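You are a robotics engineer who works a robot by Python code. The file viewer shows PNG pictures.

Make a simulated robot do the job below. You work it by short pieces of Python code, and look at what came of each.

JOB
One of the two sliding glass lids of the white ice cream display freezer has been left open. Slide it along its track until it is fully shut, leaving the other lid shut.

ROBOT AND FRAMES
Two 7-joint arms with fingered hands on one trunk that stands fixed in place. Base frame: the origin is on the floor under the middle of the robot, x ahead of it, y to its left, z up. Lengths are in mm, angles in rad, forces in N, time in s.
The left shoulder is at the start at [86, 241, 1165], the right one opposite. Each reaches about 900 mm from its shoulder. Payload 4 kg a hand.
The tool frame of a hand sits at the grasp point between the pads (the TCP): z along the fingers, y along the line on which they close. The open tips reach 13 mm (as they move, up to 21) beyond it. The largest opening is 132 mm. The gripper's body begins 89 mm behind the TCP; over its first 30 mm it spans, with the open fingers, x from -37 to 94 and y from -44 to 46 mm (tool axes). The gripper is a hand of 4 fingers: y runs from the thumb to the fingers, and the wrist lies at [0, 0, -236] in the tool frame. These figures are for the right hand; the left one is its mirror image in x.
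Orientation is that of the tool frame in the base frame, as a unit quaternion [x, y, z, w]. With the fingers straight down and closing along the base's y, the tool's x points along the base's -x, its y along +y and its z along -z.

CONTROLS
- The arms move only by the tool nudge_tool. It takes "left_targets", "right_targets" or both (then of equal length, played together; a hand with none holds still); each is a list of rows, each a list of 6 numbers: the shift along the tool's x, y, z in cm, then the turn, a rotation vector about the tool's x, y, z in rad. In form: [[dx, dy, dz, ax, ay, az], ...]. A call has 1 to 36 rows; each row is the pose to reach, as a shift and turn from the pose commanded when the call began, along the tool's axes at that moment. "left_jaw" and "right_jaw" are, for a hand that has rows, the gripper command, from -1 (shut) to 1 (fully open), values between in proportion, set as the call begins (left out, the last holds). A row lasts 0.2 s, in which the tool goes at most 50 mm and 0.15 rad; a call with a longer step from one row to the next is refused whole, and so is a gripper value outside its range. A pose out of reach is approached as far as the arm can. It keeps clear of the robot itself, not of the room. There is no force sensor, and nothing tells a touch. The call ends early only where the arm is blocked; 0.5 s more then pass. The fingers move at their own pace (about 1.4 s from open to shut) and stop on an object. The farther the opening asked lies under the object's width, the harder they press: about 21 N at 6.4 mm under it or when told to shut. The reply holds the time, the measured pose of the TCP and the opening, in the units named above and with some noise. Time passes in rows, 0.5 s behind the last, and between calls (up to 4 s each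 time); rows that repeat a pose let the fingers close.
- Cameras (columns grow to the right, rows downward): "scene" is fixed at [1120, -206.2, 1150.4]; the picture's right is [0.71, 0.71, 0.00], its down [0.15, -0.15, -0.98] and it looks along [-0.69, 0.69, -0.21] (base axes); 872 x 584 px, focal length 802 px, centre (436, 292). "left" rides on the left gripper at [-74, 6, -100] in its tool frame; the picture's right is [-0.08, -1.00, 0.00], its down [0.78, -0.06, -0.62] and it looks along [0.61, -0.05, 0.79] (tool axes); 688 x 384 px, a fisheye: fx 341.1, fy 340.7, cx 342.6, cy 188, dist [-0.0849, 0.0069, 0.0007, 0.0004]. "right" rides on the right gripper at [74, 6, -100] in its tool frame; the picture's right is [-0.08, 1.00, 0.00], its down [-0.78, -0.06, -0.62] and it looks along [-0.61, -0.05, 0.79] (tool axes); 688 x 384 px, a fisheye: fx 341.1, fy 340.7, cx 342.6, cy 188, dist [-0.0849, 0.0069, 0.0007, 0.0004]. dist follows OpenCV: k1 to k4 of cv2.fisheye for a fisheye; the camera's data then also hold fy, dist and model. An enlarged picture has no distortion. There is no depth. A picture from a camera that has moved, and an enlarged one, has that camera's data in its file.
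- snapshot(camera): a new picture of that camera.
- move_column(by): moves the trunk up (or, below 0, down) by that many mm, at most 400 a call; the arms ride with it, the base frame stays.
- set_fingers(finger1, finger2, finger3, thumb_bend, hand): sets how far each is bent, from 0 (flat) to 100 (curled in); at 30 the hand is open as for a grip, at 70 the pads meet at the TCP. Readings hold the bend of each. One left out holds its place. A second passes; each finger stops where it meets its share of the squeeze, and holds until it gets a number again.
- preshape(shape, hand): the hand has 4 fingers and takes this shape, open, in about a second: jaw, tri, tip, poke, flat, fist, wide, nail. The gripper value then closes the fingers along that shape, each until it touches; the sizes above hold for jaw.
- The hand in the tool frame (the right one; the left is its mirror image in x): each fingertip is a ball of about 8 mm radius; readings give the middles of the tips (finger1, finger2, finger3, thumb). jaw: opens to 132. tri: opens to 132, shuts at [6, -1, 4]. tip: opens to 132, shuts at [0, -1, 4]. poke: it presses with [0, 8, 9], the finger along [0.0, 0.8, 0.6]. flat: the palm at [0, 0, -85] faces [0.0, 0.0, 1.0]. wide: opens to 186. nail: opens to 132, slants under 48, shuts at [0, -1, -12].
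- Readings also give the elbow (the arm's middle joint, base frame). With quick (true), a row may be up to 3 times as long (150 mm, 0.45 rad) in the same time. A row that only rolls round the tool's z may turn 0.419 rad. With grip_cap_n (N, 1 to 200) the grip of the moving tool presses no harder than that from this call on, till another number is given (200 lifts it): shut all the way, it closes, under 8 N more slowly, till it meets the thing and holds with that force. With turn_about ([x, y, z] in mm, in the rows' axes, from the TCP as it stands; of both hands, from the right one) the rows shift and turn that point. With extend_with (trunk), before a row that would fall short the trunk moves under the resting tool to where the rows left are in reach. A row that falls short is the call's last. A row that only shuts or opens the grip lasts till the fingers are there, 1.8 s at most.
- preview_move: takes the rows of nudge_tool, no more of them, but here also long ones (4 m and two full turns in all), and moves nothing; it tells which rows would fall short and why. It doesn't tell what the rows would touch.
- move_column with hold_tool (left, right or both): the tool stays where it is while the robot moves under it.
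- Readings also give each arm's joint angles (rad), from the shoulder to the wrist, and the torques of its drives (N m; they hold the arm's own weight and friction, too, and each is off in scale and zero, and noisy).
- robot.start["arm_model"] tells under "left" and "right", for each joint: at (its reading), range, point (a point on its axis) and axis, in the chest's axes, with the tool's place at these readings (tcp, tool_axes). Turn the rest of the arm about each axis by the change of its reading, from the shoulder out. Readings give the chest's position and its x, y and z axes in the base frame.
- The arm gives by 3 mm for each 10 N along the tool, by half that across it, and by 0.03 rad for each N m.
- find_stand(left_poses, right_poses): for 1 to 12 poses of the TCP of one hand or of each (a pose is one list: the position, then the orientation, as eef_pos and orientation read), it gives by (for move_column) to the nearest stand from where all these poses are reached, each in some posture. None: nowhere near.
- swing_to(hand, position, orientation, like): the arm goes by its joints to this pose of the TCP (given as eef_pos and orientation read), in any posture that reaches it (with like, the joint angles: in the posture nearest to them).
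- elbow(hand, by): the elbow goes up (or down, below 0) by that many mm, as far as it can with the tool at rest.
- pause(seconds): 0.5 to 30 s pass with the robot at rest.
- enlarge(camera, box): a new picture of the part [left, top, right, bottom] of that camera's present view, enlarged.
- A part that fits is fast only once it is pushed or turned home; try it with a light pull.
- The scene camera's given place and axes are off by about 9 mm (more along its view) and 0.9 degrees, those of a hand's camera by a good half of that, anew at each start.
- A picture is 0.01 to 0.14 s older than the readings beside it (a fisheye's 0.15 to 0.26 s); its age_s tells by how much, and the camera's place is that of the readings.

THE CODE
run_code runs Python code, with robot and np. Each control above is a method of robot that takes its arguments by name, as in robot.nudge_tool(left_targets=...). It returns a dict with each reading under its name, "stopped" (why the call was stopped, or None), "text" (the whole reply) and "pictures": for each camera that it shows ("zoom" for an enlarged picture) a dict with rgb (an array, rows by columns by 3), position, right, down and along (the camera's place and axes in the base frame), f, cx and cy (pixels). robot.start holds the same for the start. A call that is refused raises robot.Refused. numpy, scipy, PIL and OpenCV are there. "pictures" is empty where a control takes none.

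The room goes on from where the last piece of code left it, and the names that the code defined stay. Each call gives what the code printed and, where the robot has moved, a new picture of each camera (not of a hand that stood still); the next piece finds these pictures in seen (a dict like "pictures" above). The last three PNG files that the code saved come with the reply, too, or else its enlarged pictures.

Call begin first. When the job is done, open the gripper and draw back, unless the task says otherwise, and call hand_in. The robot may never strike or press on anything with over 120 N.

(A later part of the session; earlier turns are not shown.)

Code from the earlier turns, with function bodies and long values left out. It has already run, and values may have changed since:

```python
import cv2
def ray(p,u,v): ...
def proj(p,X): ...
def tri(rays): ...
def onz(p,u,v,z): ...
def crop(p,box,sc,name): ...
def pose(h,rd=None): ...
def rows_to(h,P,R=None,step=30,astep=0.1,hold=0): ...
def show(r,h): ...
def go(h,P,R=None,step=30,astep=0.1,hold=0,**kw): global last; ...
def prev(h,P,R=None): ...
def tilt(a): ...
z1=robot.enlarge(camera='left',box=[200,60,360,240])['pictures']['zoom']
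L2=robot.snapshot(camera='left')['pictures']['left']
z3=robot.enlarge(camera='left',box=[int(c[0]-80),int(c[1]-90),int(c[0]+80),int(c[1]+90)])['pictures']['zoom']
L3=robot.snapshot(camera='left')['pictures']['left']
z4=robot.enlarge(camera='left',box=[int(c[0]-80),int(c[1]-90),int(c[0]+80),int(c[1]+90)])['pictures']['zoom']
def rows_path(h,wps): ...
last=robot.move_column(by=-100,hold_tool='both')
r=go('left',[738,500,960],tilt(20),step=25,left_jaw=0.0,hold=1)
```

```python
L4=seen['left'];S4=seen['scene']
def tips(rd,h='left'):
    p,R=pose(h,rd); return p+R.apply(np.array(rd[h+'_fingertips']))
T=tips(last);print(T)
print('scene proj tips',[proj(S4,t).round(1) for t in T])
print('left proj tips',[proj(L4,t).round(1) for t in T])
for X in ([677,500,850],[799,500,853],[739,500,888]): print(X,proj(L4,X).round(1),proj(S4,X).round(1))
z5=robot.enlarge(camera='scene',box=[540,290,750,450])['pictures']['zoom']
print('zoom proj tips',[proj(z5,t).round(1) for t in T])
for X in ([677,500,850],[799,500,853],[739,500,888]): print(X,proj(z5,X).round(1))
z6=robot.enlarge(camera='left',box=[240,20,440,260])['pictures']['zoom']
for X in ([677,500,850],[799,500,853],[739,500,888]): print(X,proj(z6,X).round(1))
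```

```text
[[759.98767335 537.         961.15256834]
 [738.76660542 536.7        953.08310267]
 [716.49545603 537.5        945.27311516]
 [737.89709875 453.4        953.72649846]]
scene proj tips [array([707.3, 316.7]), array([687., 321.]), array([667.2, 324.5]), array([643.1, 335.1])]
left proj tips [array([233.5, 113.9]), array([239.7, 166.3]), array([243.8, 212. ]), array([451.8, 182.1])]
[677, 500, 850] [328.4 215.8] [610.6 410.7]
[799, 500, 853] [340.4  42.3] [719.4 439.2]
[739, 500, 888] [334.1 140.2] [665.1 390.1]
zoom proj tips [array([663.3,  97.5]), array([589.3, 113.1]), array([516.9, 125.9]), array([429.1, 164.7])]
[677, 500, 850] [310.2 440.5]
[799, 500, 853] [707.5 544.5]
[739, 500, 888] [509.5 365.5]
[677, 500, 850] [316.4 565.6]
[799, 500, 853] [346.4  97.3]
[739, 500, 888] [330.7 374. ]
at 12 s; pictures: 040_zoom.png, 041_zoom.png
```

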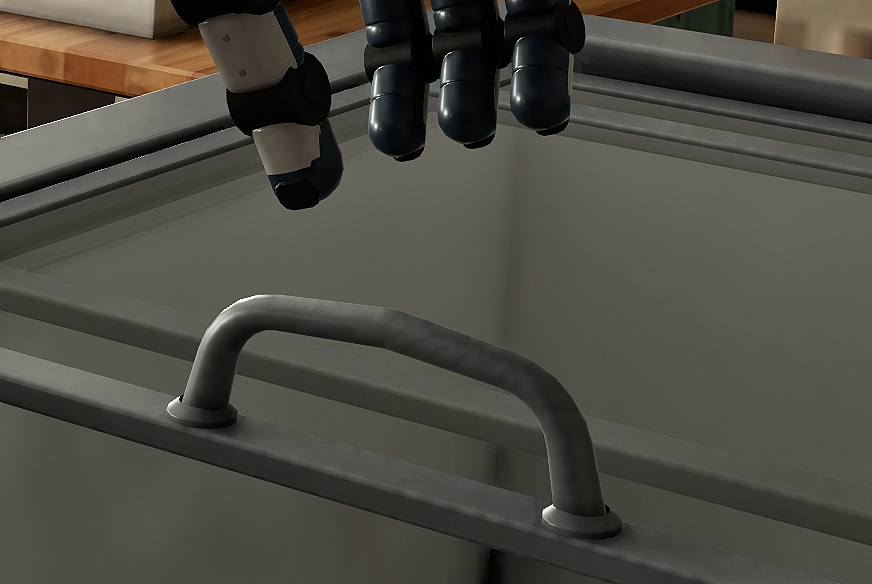

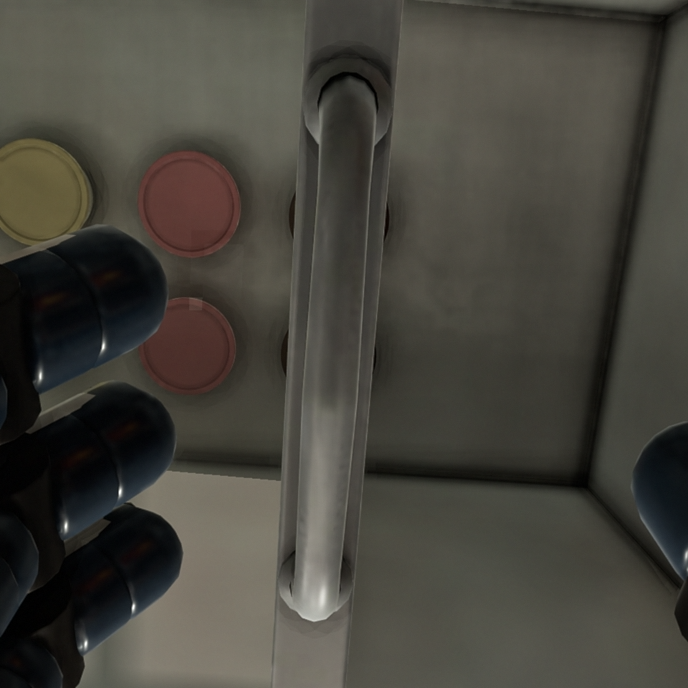

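```python
off=np.array([-122,6])
def rs(u,v): return ray(z5,u-off[0],v-off[1])
print('near',tri([rs(202,411),ray(z6,316,582)]))
print('far',tri([rs(582,521),ray(z6,348,103)]))
print('top',tri([rs(390,330),ray(z6,331,405)]))
print('near hand only',tri([ray(z1,332,572),ray(z4,277,529),ray(z6,316,582)]))
print('far hand only',tri([ray(z1,362,160),ray(z3,451,156),ray(z4,298,122),ray(z6,348,103)]))
print('top hand only',tri([ray(z1,324,338),ray(z4,317,305),ray(z6,331,405)]))
r=go('left',[736,500,920],tilt(20),step=15,hold=1)
T=tips(last);print(T)
z7=robot.enlarge(camera='scene',box=[540,290,750,450])['pictures']['zoom']
print('zoom proj tips',[(proj(z7,t)+off).round(1) for t in T])
```

```text
near (array([678.91038243, 500.60272334, 862.06358262]), [np.float64(1.6234121056635575), np.float64(1.6234121056638129)])
far (array([797.15986908, 499.79040151, 860.78355843]), [np.float64(0.3032161162847393), np.float64(0.3032161162848367)])
top (array([736.45912459, 500.54113372, 899.83978021]), [np.float64(1.9944610367672637), np.float64(1.994461036767434)])
near hand only (array([676.26993571, 500.31545341, 856.69731142]), [np.float64(2.6804822405653064), np.float64(1.9632116709763057), np.float64(1.3411096040051778)])
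far hand only (array([798.44114912, 499.8539947 , 854.29985957]), [np.float64(3.0938398221461605), np.float64(0.7786731599604996), np.float64(1.988944087264763), np.float64(0.8784192319007884)])
top hand only (array([736.84044822, 499.84512216, 898.57410546]), [np.float64(4.177069827142266), np.float64(2.669485865626116), np.float64(2.4648723310688028)])
stopped None | pos [735.0, 501.7, 924.2] q [0.0, 0.985, 0.0, 0.172] w 66.6 elbow [456.8, 266.7, 1224.4]
  joints [2.546, 0.009, -0.93, 1.246, 1.117, -1.061, 0.506] tq [17.15, -3.64, -4.5, -2.56, 0.35, 0.28, -0.03] chest [137.2, -0.1, 1067.9]
[[758.4198924  542.7        927.64073248]
 [736.43857857 542.9        919.61627971]
 [716.06424927 542.5        911.8518283 ]
 [736.61156401 458.8        920.31633402]]
zoom proj tips [array([537.3, 216.4]), array([462.9, 228.5]), array([395.5, 240.8]), array([306.9, 288.6])]
at 13 s; pictures: scene, left, 043_zoom.png
```

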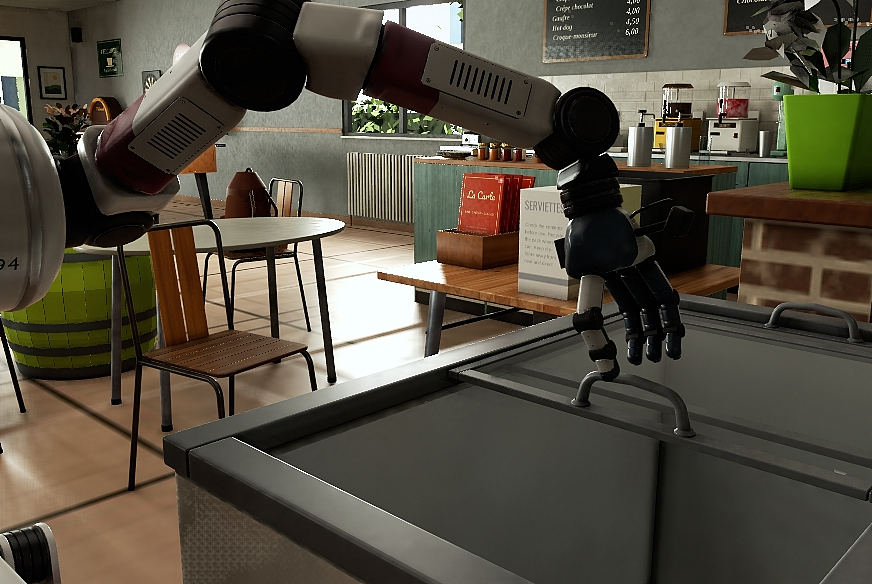

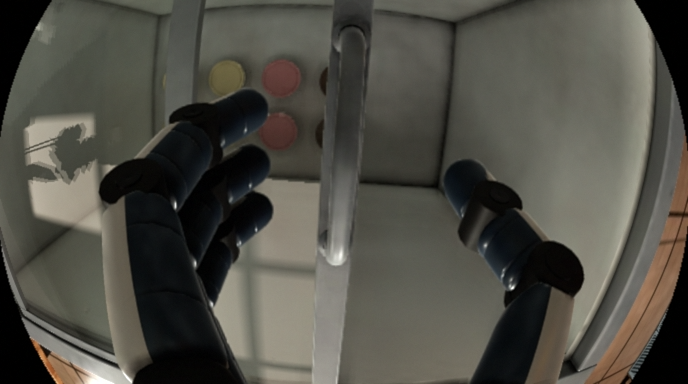

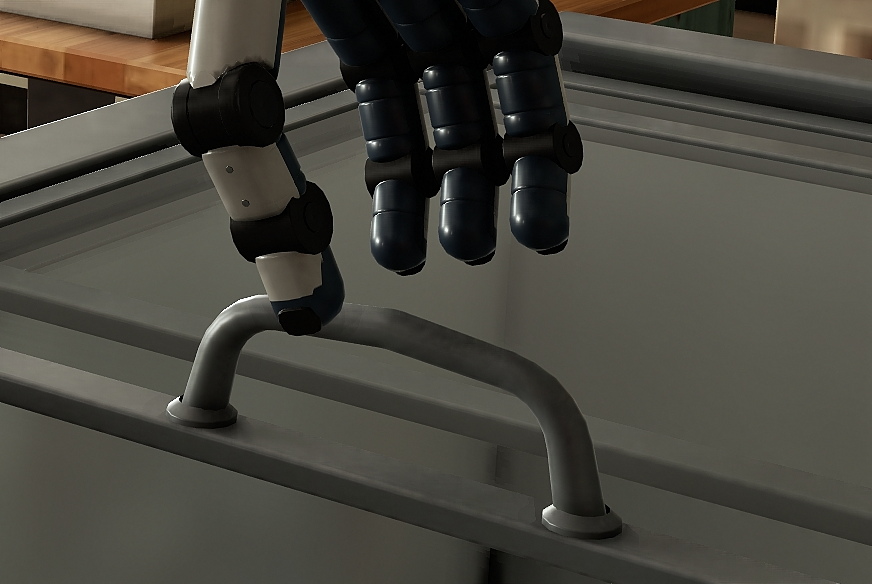

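```python
k=z5['f']/S4['f']; offS=off/k; print(offS)
def rS(u,v): return ray(S4,u-offS[0],v-offS[1])
print('seam inner',tri([rS(233,437),ray(L2,448,376),ray(L3,571,342)]))
print('seam outer',tri([rS(189,450),ray(L2,472,374),ray(L3,594,339)]))
for a in (12,):
    print(a,robot.preview_move(left_targets=rows_path('left',[([737,500,920],tilt(a)),([737,500,898],tilt(a)),([737,350,898],tilt(a)),([737,190,898],tilt(a))]))['text'])
zz=robot.enlarge(camera='scene',box=[150,340,510,580])['pictures']['zoom']
```

```text
[-33.4257419    1.64388895]
seam inner (array([489.77765679, 190.88835584, 854.48470259]), [np.float64(2.5054267251622075), np.float64(6.787280601490525), np.float64(6.562717245970664)])
seam outer (array([486.9276141 , 147.28897862, 857.51531248]), [np.float64(1.7518862050797372), np.float64(3.622998808420939), np.float64(4.015251352420596)])
12 every row is in reach
left fingertips at the last pose, as now bent (base frame): [[763.0, 232.0, 895.0], [740.0, 232.0, 890.0], [718.0, 232.0, 885.0], [740.0, 148.0, 891.0]]
at 13 s; pictures: scene, 046_zoom.png
```

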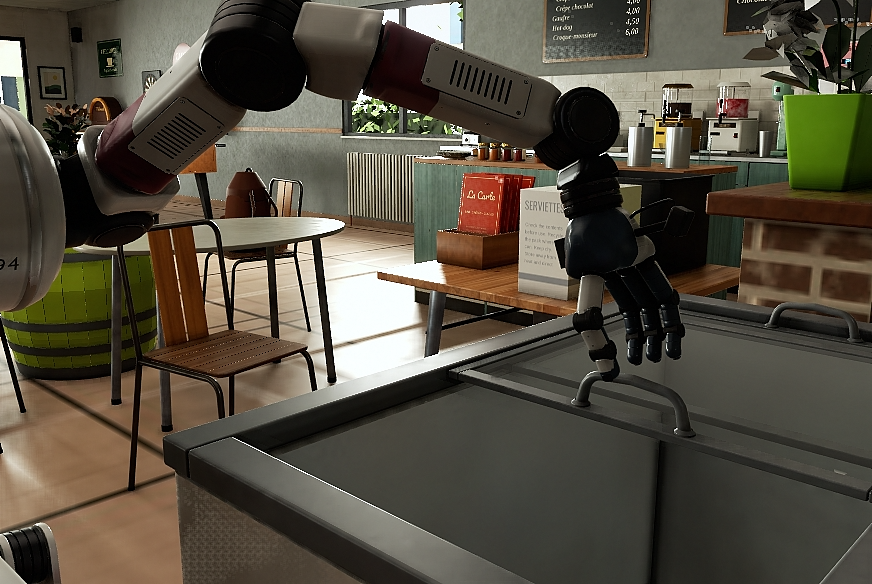

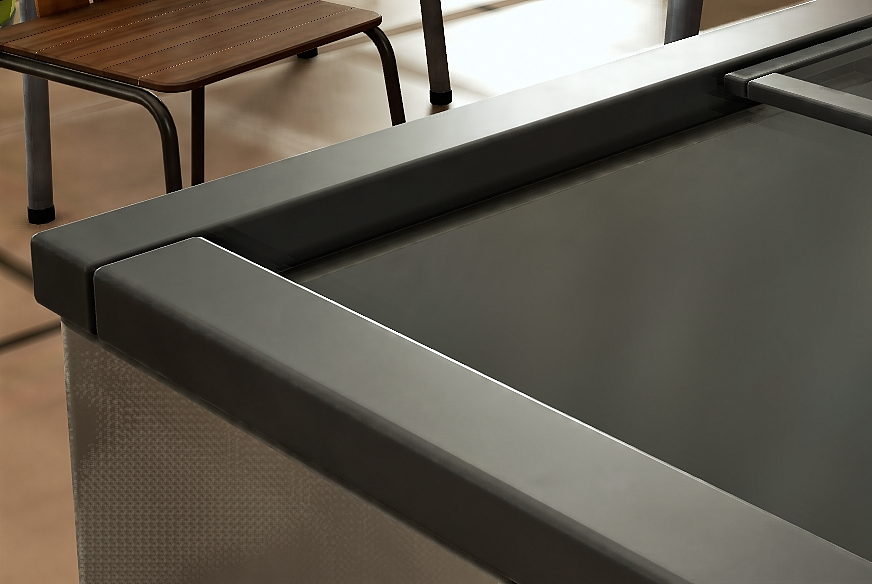

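```python
r=go('left',[736,500.5,900],tilt(12),step=10,astep=0.05,hold=2)
print(tips(last))
r=robot.nudge_tool(left_targets=[[0,0,0,0,0,0]]*6,left_jaw=-1); last=r; show(r,'left'); print(r['left_bend'],tips(r))
z8=robot.enlarge(camera='scene',box=[540,290,750,450])['pictures']['zoom']
```

```text
stopped None | pos [737.9, 500.8, 898.3] q [0.001, 0.994, -0.002, 0.106] w 66.6 elbow [472.3, 282.3, 1191.5]
  joints [2.442, 0.042, -0.955, 1.073, 1.026, -1.175, 0.644] tq [18.26, -4.05, -4.43, -2.02, 0.33, 0.24, -0.09] chest [137.2, -0.2, 1068.0]
[[761.66830889 541.74358081 898.44381648]
 [738.81615138 541.97978378 893.41061618]
 [717.58982414 541.61223124 888.42383994]
 [738.87763343 457.88251396 894.39825364]]
stopped None | pos [739.3, 502.8, 896.3] q [0.0, 0.994, -0.002, 0.106] w 7.4 elbow [472.3, 282.3, 1191.5]
  joints [2.445, 0.04, -0.953, 1.082, 1.028, -1.169, 0.639] tq [22.39, -4.67, -5.76, -2.86, -0.07, 0.07, -0.13] chest [137.5, -0.5, 1066.9]
[67.0, 67.0, 68.0, 69.0] [[762.80841409 516.28852049 895.89468295]
 [740.08023449 516.18150501 891.70798978]
 [717.72297503 513.76937783 886.28078129]
 [739.48030654 493.8928244  894.53372922]]
at 19 s; pictures: scene, left, 050_zoom.png
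```

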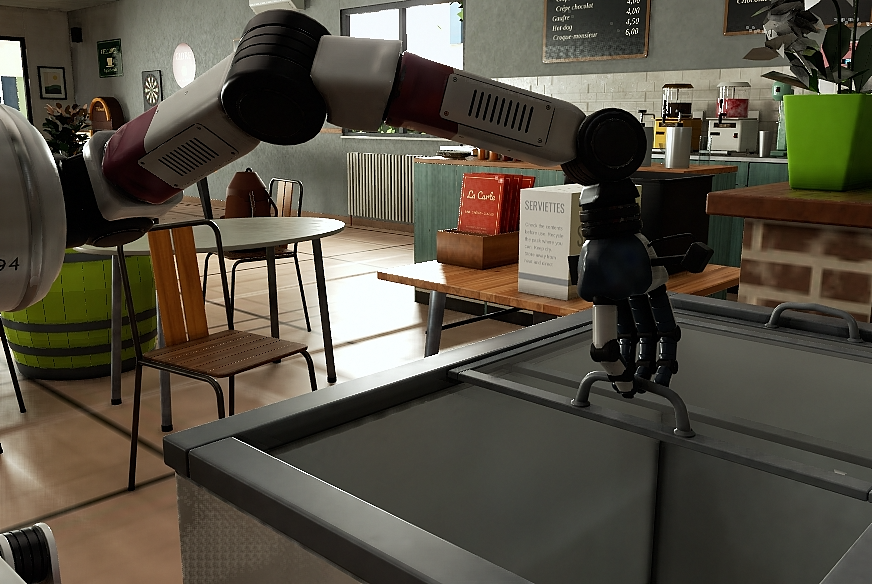

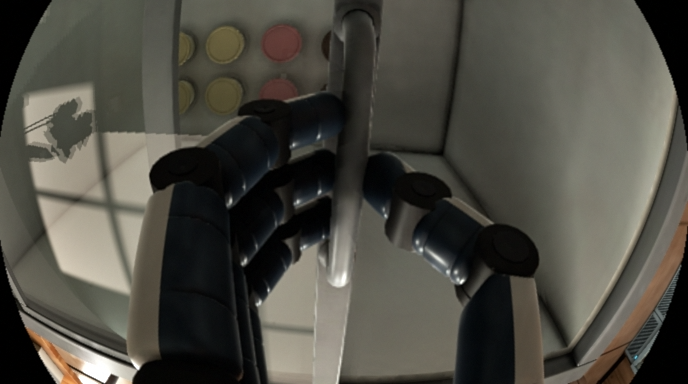

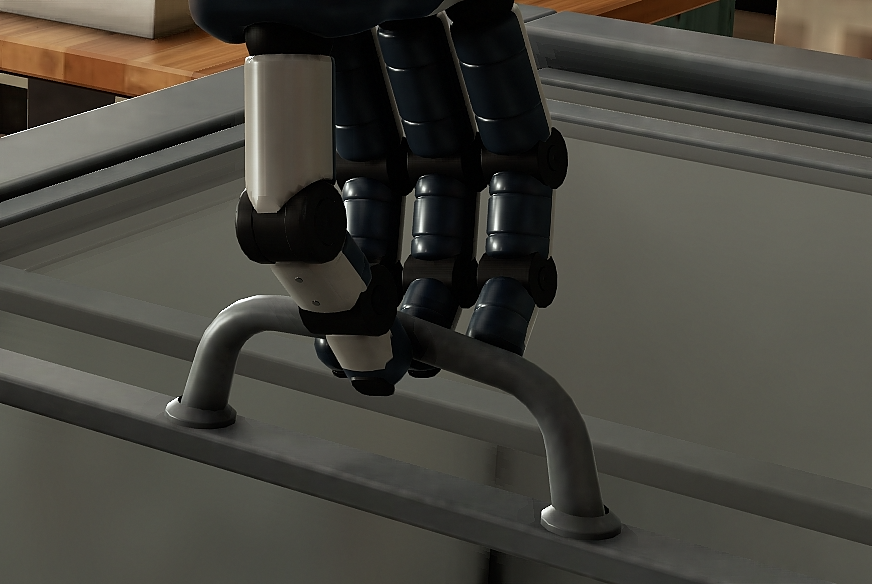

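```python
def slide(mm,step=8,hold=1):
    global last
    n=int(np.ceil(abs(mm)/step))
    rows=[[0,mm/10*i/n,0,0,0,0] for i in range(1,n+1)]; rows+=[rows[-1]]*hold
    last=robot.nudge_tool(left_targets=rows); show(last,'left'); print('  bend',last['left_bend'],'tips',last['left_fingertips'])
slide(-30,5)
slide(-70,8)
```

```text
stopped None | pos [737.3, 472.0, 897.0] q [0.0, 0.994, -0.001, 0.106] w 7.4 elbow [468.6, 253.5, 1198.8]
  joints [2.468, -0.045, -0.955, 1.171, 1.061, -1.152, 0.637] tq [22.67, -5.78, -5.28, -2.8, 0.57, -0.49, -0.14] chest [138.7, -0.1, 1066.6]
  bend [66.0, 67.0, 68.0, 69.0] tips [[-22.9, 13.5, 5.3], [0.2, 13.4, 4.6], [23.2, 11.0, 5.2], [0.3, -8.1, 1.9]]
stopped None | pos [738.8, 401.2, 896.6] q [0.001, 0.994, -0.001, 0.106] w 7.2 elbow [462.0, 196.4, 1212.8]
  joints [2.52, -0.204, -0.899, 1.319, 1.079, -1.1, 0.681] tq [22.0, -2.99, -5.94, -2.31, -0.33, -0.86, -0.05] chest [139.1, -0.3, 1066.5]
  bend [66.0, 67.0, 68.0, 69.0] tips [[-22.9, 13.5, 5.3], [0.2, 13.4, 4.6], [23.2, 11.0, 5.2], [0.3, -8.1, 1.9]]
at 23 s; pictures: scene, left
```

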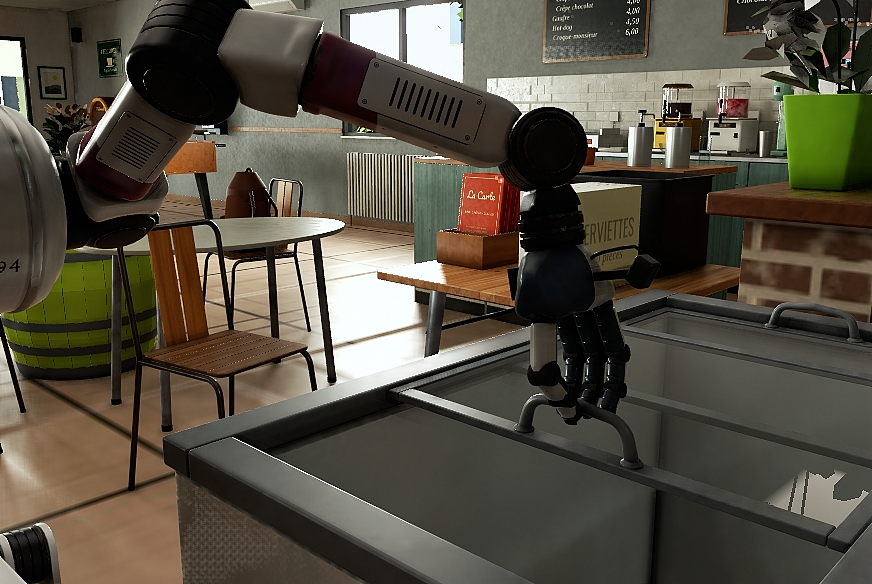

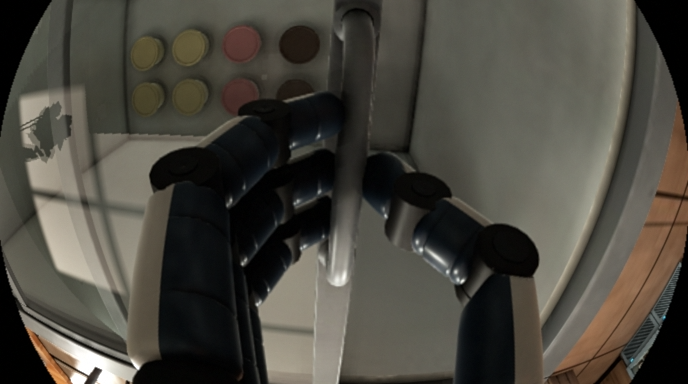

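```python
print(robot.preview_move(left_targets=[[0,-i*2.0,0,0,0,0] for i in range(1,12)])['text'])
slide(-75,8)
slide(-75,8)
```

```text
every row is in reach
left fingertips at the last pose, as now bent (base frame): [[762.0, 195.0, 897.0], [739.0, 194.0, 892.0], [717.0, 192.0, 887.0], [739.0, 173.0, 895.0]]
stopped None | pos [738.2, 326.6, 895.9] q [0.0, 0.994, -0.001, 0.106] w 7.2 elbow [439.9, 159.7, 1234.4]
  joints [2.635, -0.3, -0.709, 1.412, 0.962, -0.993, 0.827] tq [20.92, -1.11, -5.32, -3.37, 0.4, -0.1, -0.09] chest [138.9, 1.0, 1064.6]
  bend [67.0, 67.0, 69.0, 69.0] tips [[-22.9, 13.5, 5.3], [0.2, 13.4, 4.6], [23.2, 11.0, 5.2], [0.3, -8.1, 1.9]]
stopped None | pos [738.5, 253.6, 896.0] q [-0.002, 0.994, 0.0, 0.107] w 6.7 elbow [414.0, 193.6, 1280.3]
  joints [2.763, -0.155, -0.229, 1.422, 0.4, -0.77, 1.286] tq [21.07, -0.86, -2.27, -4.78, 0.6, 0.22, -0.11] chest [134.8, 0.1, 1071.5]
  bend [67.0, 67.0, 69.0, 70.0] tips [[-22.9, 13.5, 5.3], [0.2, 13.4, 4.6], [22.9, 10.5, 4.9], [0.3, -8.1, 1.9]]
at 28 s; pictures: scene, left
```

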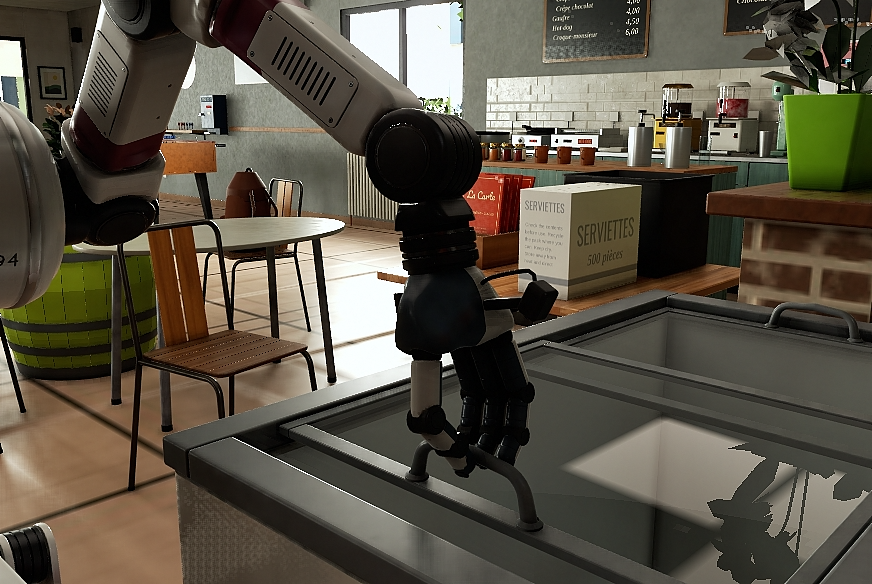

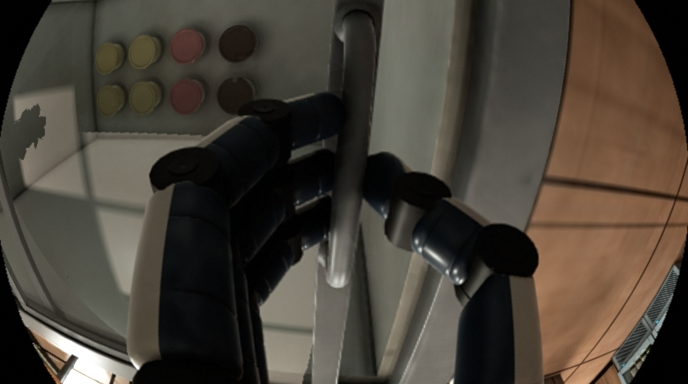

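```python
L5=seen['left']
for q in [(377,60),(372,130),(472,60),(466,130),(483,60),(566,60)]:
    print(q,[onz(L5,*q,z).round(0) for z in (830,845,857,865)])
slide(-30,5)
za=robot.enlarge(camera='left',box=[290,0,510,200])['pictures']['zoom']
zb=robot.enlarge(camera='scene',box=[180,390,420,550])['pictures']['zoom']
```

```text
(377, 60) [array([780., 236., 830.]), array([781., 238., 845.]), array([781., 239., 857.]), array([782., 240., 865.])]
(372, 130) [array([740., 235., 830.]), array([745., 237., 845.]), array([748., 238., 857.]), array([750., 240., 865.])]
(472, 60) [array([788., 183., 830.]), array([788., 189., 845.]), array([788., 194., 857.]), array([789., 198., 865.])]
(466, 130) [array([746., 180., 830.]), array([750., 186., 845.]), array([753., 192., 857.]), array([755., 195., 865.])]
(483, 60) [array([789., 176., 830.]), array([790., 183., 845.]), array([790., 188., 857.]), array([790., 192., 865.])]
(566, 60) [array([805., 113., 830.]), array([804., 125., 845.]), array([803., 134., 857.]), array([802., 141., 865.])]
stopped None | pos [738.8, 221.3, 895.8] q [-0.002, 0.994, 0.0, 0.107] w 6.3 elbow [412.6, 172.7, 1280.9]
  joints [2.765, -0.215, -0.206, 1.422, 0.419, -0.773, 1.333] tq [19.79, 0.54, -2.24, -4.47, 0.55, 0.07, -0.12] chest [134.6, -0.1, 1071.6]
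  bend [67.0, 67.0, 69.0, 70.0] tips [[-22.9, 13.5, 5.3], [0.2, 13.4, 4.6], [22.9, 10.5, 4.9], [0.3, -8.1, 1.9]]
at 30 s; pictures: scene, left, 060_zoom.png, 061_zoom.png
```

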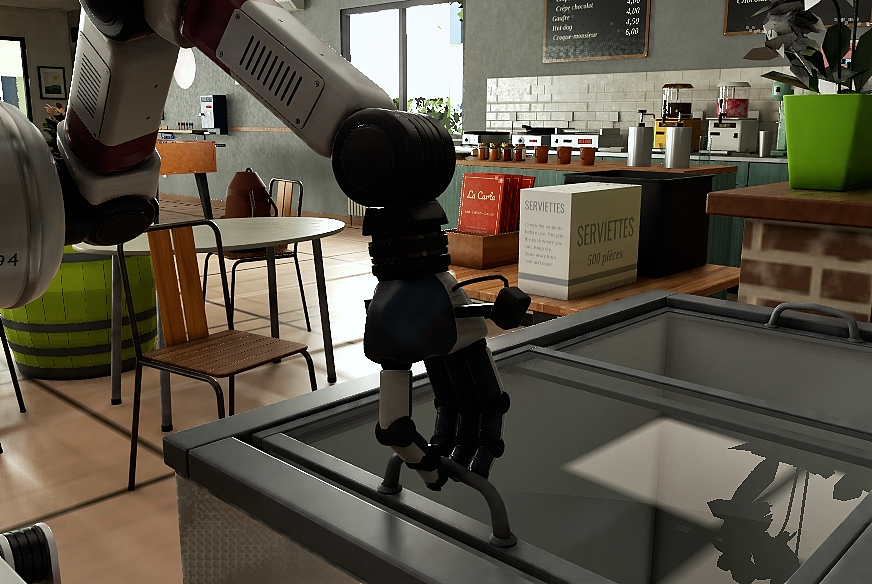

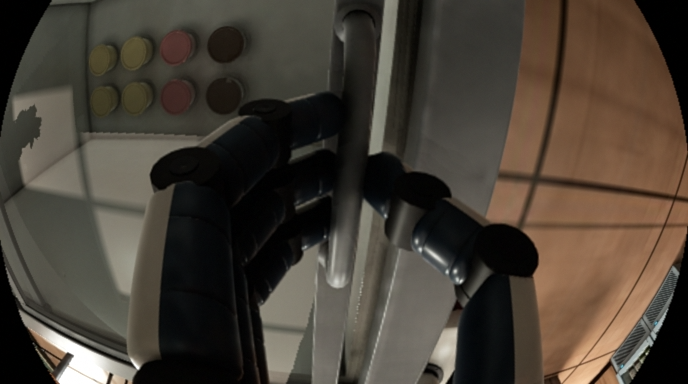

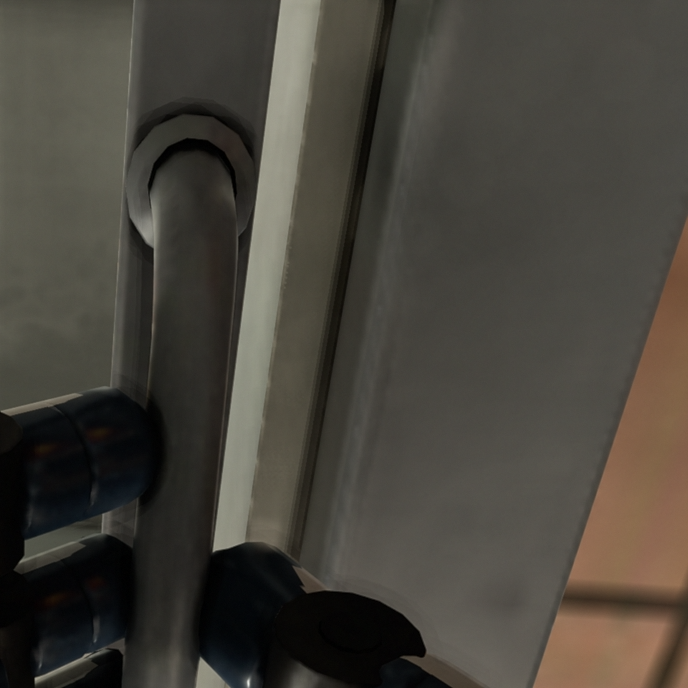

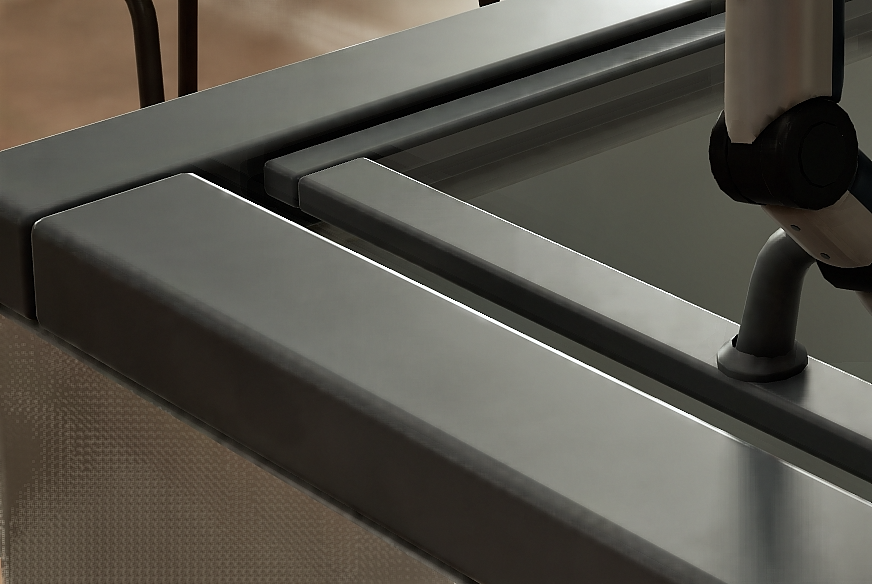

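```python
for q in [(258,200),(350,200),(385,200),(410,200)]:
    print(q,[onz(za,*q,z).round(0) for z in (830,845,857,865)])
slide(-10,3)
slide(-5,2.5)
za=robot.enlarge(camera='left',box=[290,0,510,200])['pictures']['zoom']
zb=robot.enlarge(camera='scene',box=[180,390,420,550])['pictures']['zoom']
```

```text
(258, 200) [array([797., 201., 830.]), array([797., 203., 845.]), array([796., 205., 857.]), array([796., 206., 865.])]
(350, 200) [array([799., 183., 830.]), array([798., 187., 845.]), array([797., 189., 857.]), array([797., 191., 865.])]
(385, 200) [array([799., 176., 830.]), array([799., 180., 845.]), array([798., 184., 857.]), array([798., 186., 865.])]
(410, 200) [array([800., 172., 830.]), array([799., 176., 845.]), array([798., 179., 857.]), array([798., 182., 865.])]
stopped None | pos [739.5, 211.2, 894.9] q [-0.001, 0.994, 0.0, 0.108] w 6.2 elbow [411.9, 169.3, 1279.5]
  joints [2.766, -0.23, -0.201, 1.421, 0.424, -0.775, 1.347] tq [19.91, 0.63, -2.17, -3.6, 0.52, -0.26, -0.18] chest [134.6, 0.0, 1071.6]
  bend [67.0, 67.0, 69.0, 70.0] tips [[-22.9, 13.5, 5.3], [0.2, 13.4, 4.6], [22.9, 10.5, 4.9], [-0.4, -7.8, 2.6]]
stopped None | pos [738.9, 204.9, 894.8] q [-0.001, 0.994, 0.0, 0.106] w 6.2 elbow [408.4, 167.5, 1276.8]
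  joints [2.768, -0.239, -0.195, 1.421, 0.426, -0.777, 1.354] tq [20.74, 0.87, -2.56, -4.19, 0.44, -0.19, -0.11] chest [135.0, -0.1, 1071.5]
  bend [67.0, 67.0, 69.0, 70.0] tips [[-22.9, 13.5, 5.3], [0.2, 13.4, 4.6], [22.9, 10.5, 4.9], [0.1, -9.8, 3.2]]
at 32 s; pictures: scene, left, 065_zoom.png, 066_zoom.png
```

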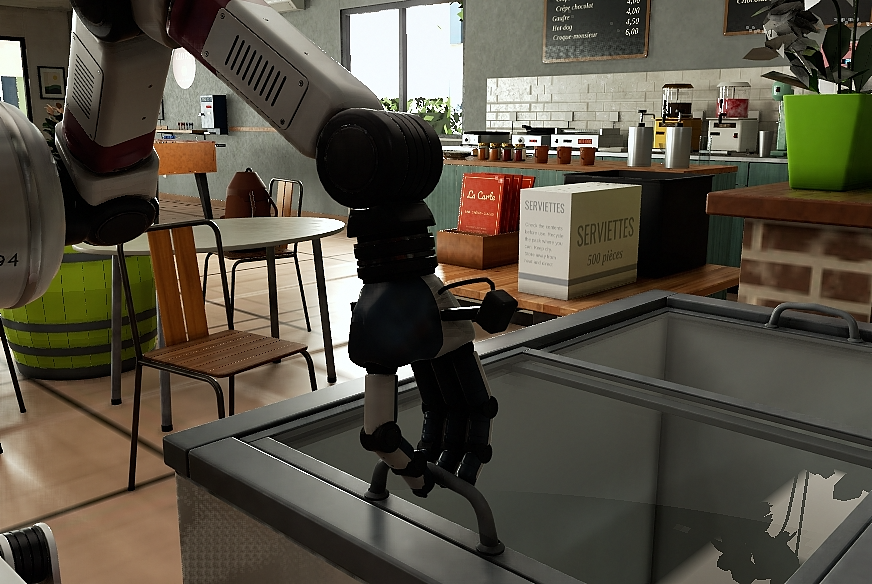

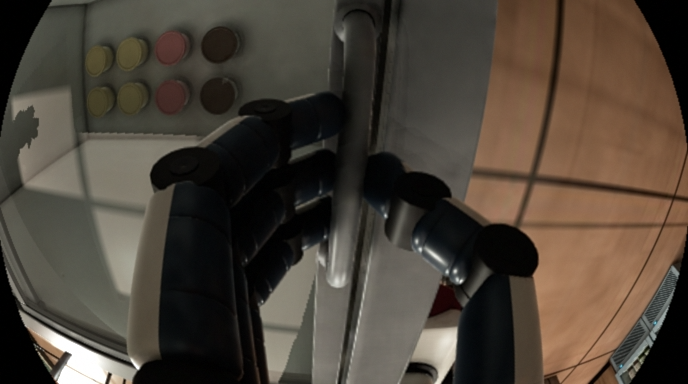

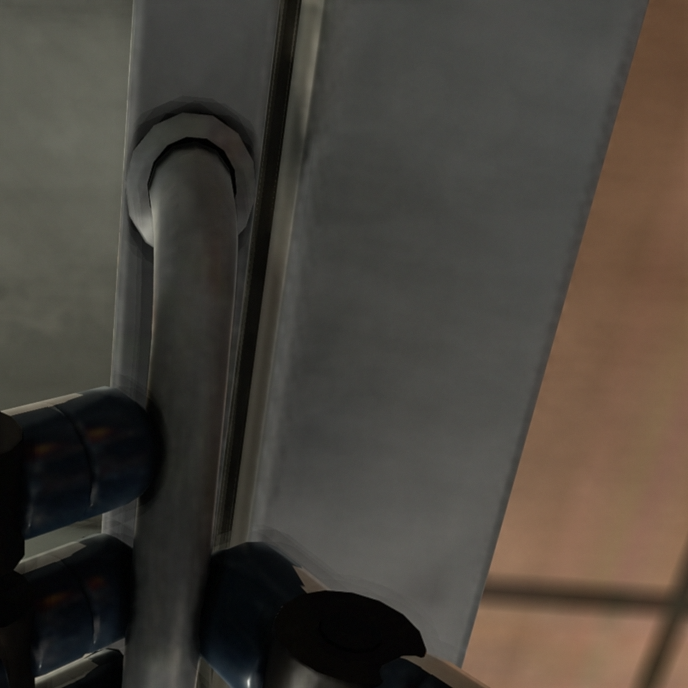

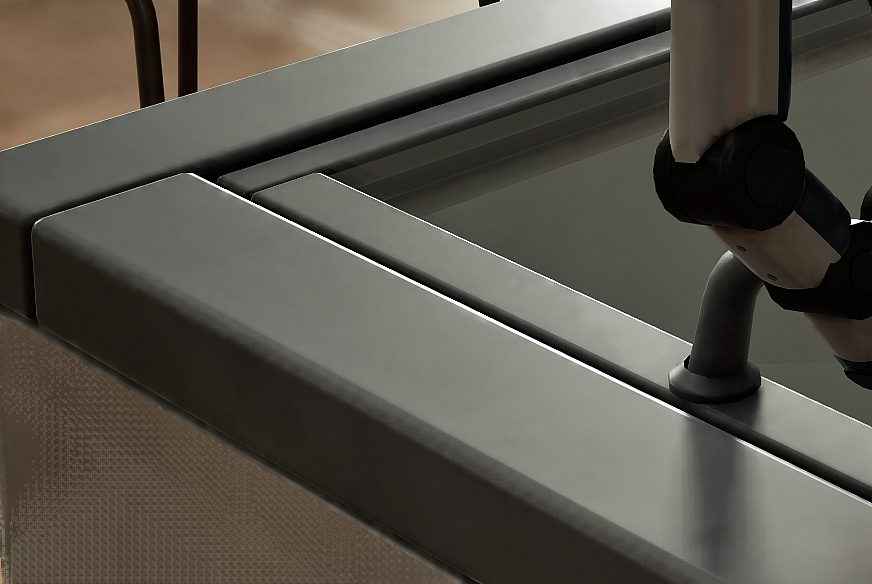

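```python
def g(p): return cv2.cvtColor(p['rgb'],cv2.COLOR_RGB2GRAY).astype(np.float32)
tmpl=g(zb)[335:392,672:760]
def foot():
    z=robot.enlarge(camera='scene',box=[180,390,420,550])['pictures']['zoom']
    m=cv2.matchTemplate(g(z)[300:440,600:800],tmpl,cv2.TM_CCOEFF_NORMED)
    _,mx,_,loc=cv2.minMaxLoc(m); return loc[0]+600,loc[1]+300,round(mx,2)
f0=foot();print(f0)
for i in range(5):
    slide(-2,2,hold=1)
    f=foot();print('foot',f)
    if f0[0]-f[0]<=2: print('lid stopped');break
    f0=f
za=robot.enlarge(camera='left',box=[290,0,510,200])['pictures']['zoom']
```

```text
(672, 335, 1.0)
stopped None | pos [739.4, 205.4, 895.5] q [-0.002, 0.994, -0.001, 0.106] w 6.2 elbow [409.9, 163.3, 1279.0]
  joints [2.766, -0.243, -0.195, 1.417, 0.428, -0.778, 1.36] tq [20.6, 1.16, -2.5, -4.56, 0.56, 0.08, -0.11] chest [134.8, -0.1, 1071.5]
  bend [67.0, 67.0, 69.0, 70.0] tips [[-22.9, 13.5, 5.3], [0.2, 13.4, 4.6], [22.9, 10.5, 4.9], [0.0, -8.1, 2.8]]
foot (664, 338, 0.98)
stopped None | pos [738.9, 202.3, 896.1] q [-0.002, 0.994, -0.001, 0.106] w 6.2 elbow [409.9, 163.3, 1279.0]
  joints [2.768, -0.244, -0.194, 1.419, 0.428, -0.778, 1.36] tq [21.01, 0.73, -2.23, -4.08, 0.62, -0.2, -0.08] chest [134.9, 0.0, 1071.5]
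  bend [67.0, 67.0, 69.0, 70.0] tips [[-22.9, 13.5, 5.3], [0.2, 13.4, 4.6], [22.9, 10.5, 4.9], [0.0, -8.1, 2.8]]
foot (660, 340, 0.98)
stopped None | pos [739.0, 202.0, 896.0] q [-0.002, 0.994, 0.001, 0.108] w 6.2 elbow [411.3, 162.4, 1278.0]
  joints [2.766, -0.248, -0.194, 1.419, 0.428, -0.775, 1.363] tq [19.32, -0.32, -0.75, -4.21, 1.55, -0.45, -0.14] chest [134.7, 0.4, 1071.6]
  bend [66.0, 67.0, 69.0, 70.0] tips [[-22.9, 13.5, 5.3], [0.2, 13.4, 4.6], [22.9, 10.5, 4.9], [-0.2, -8.6, 2.3]]
foot (660, 340, 0.98)
lid stopped
at 33 s; pictures: scene, left, 072_zoom.png, 074_zoom.png, 075_zoom.png
```

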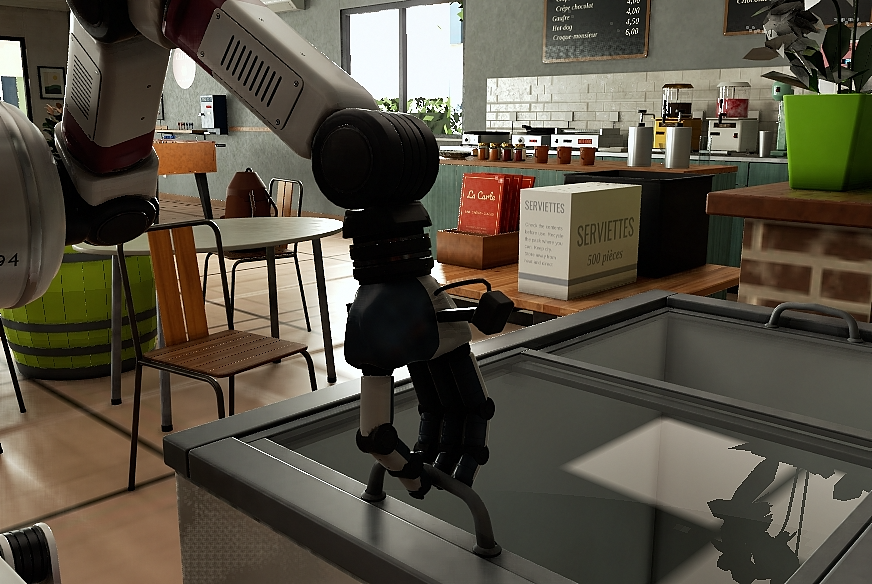

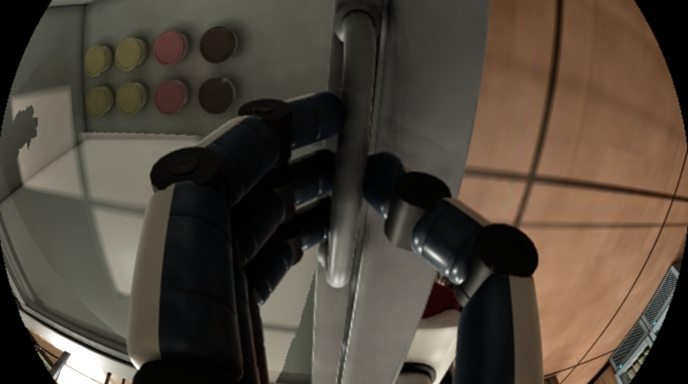

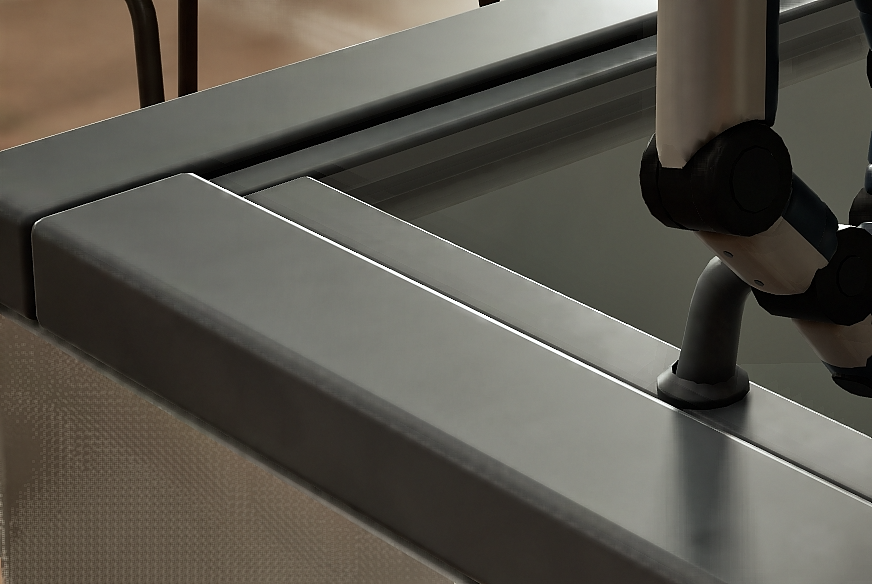

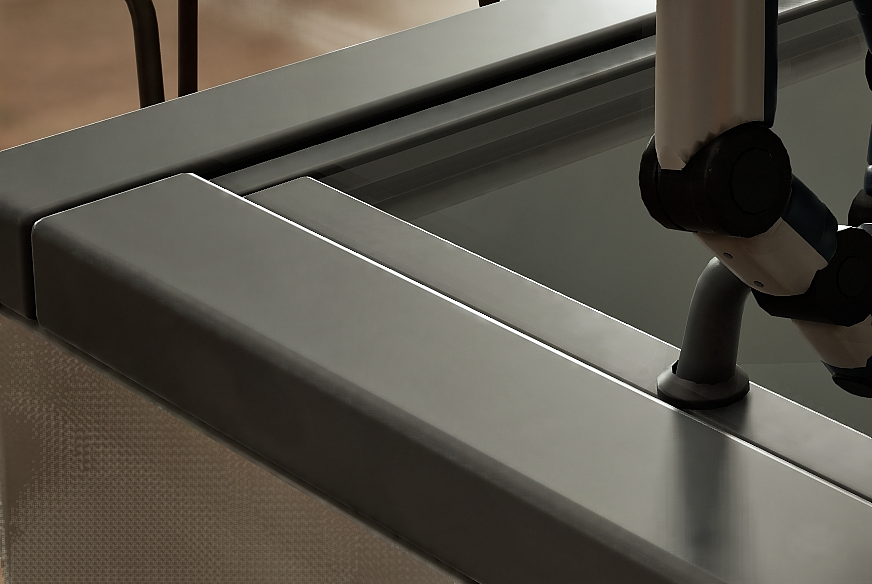

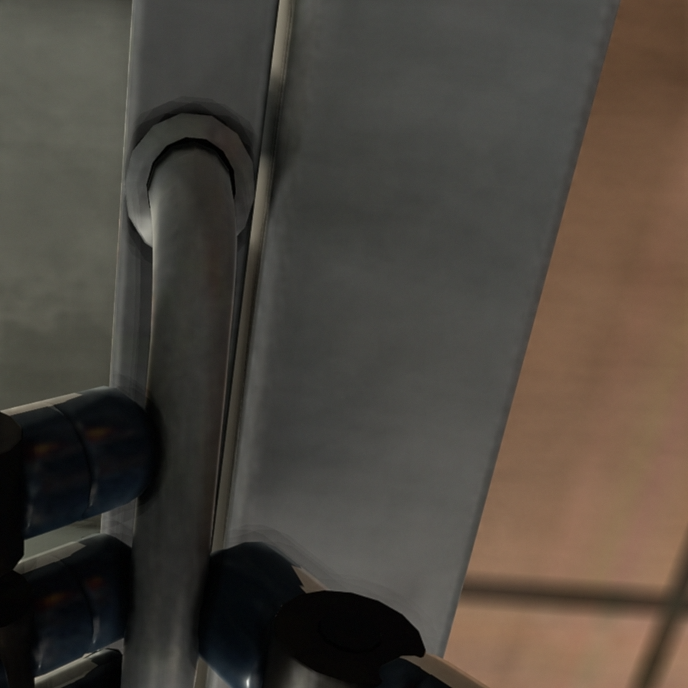

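```python
slide(-2,2,hold=2)
print('foot',foot())
```

```text
stopped None | pos [738.6, 201.4, 896.0] q [-0.002, 0.994, 0.002, 0.108] w 6.2 elbow [411.1, 161.8, 1279.9]
  joints [2.768, -0.25, -0.194, 1.419, 0.428, -0.777, 1.365] tq [20.51, -1.39, 0.32, -4.83, 2.22, -0.51, -0.15] chest [134.9, 0.6, 1071.5]
  bend [66.0, 67.0, 68.0, 70.0] tips [[-22.8, 15.1, 5.2], [0.2, 13.4, 4.6], [22.5, 11.5, 5.4], [-0.2, -8.6, 2.3]]
foot (660, 340, 0.98)
at 34 s; pictures: scene, 078_zoom.png
```

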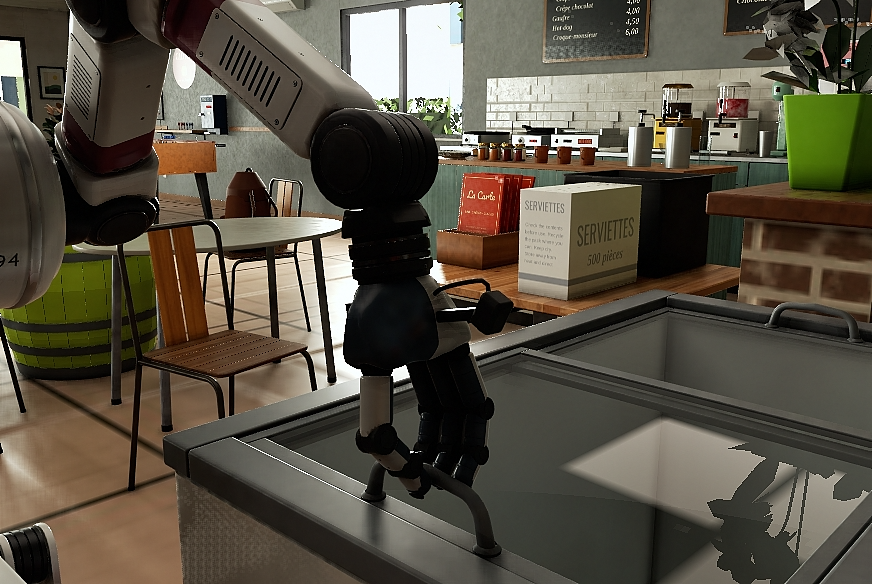

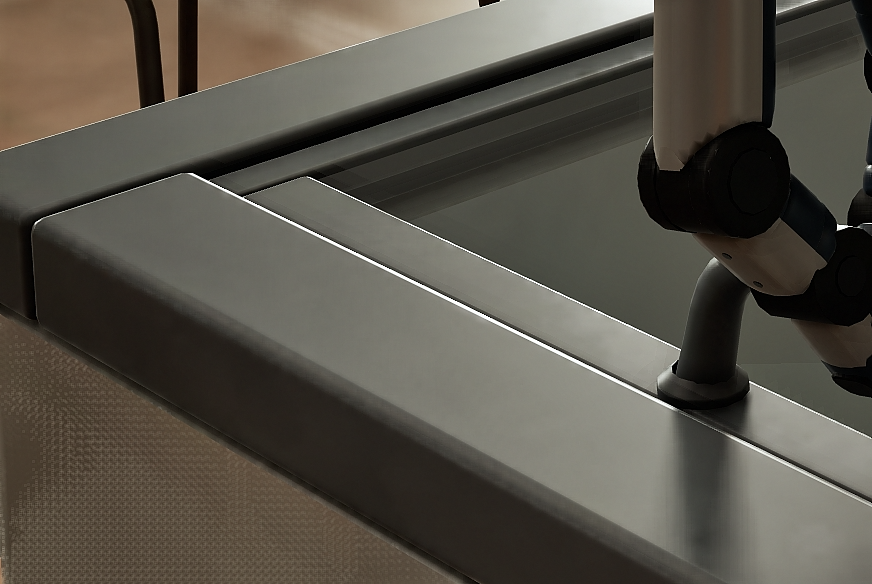

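```python
last=robot.nudge_tool(left_targets=[[0,0,0,0,0,0]]*5,left_jaw=0.0); show(last,'left'); print(tips(last))
print('foot',foot())
p,_=pose('left')
r=go('left',[p[0],p[1],p[2]+110],step=15)
print('foot',foot())
```

```text
stopped None | pos [737.3, 199.0, 897.5] q [0.0, 0.995, 0.0, 0.104] w 65.7 elbow [410.9, 159.8, 1274.9]
  joints [2.766, -0.253, -0.192, 1.414, 0.428, -0.787, 1.367] tq [17.12, 2.95, -2.93, -3.04, 0.0, 0.25, -0.06] chest [135.3, -0.3, 1070.1]
[[761.17168561 239.8        897.23050784]
 [738.22096767 239.8        892.17535742]
 [715.7387642  240.         887.32143867]
 [738.53917745 156.3        893.57133111]]
foot (643, 364, 0.64)
stopped None | pos [737.3, 199.8, 1006.4] q [0.0, 0.995, 0.0, 0.104] w 65.7 elbow [378.8, 167.1, 1310.9]
  joints [2.899, -0.248, -0.229, 1.288, 0.387, -1.045, 1.407] tq [16.01, 3.29, -3.06, -3.41, 0.03, 0.16, -0.09] chest [135.3, -0.2, 1070.1]
foot (660, 340, 0.98)
at 39 s; pictures: scene, left, 081_zoom.png, 083_zoom.png
```

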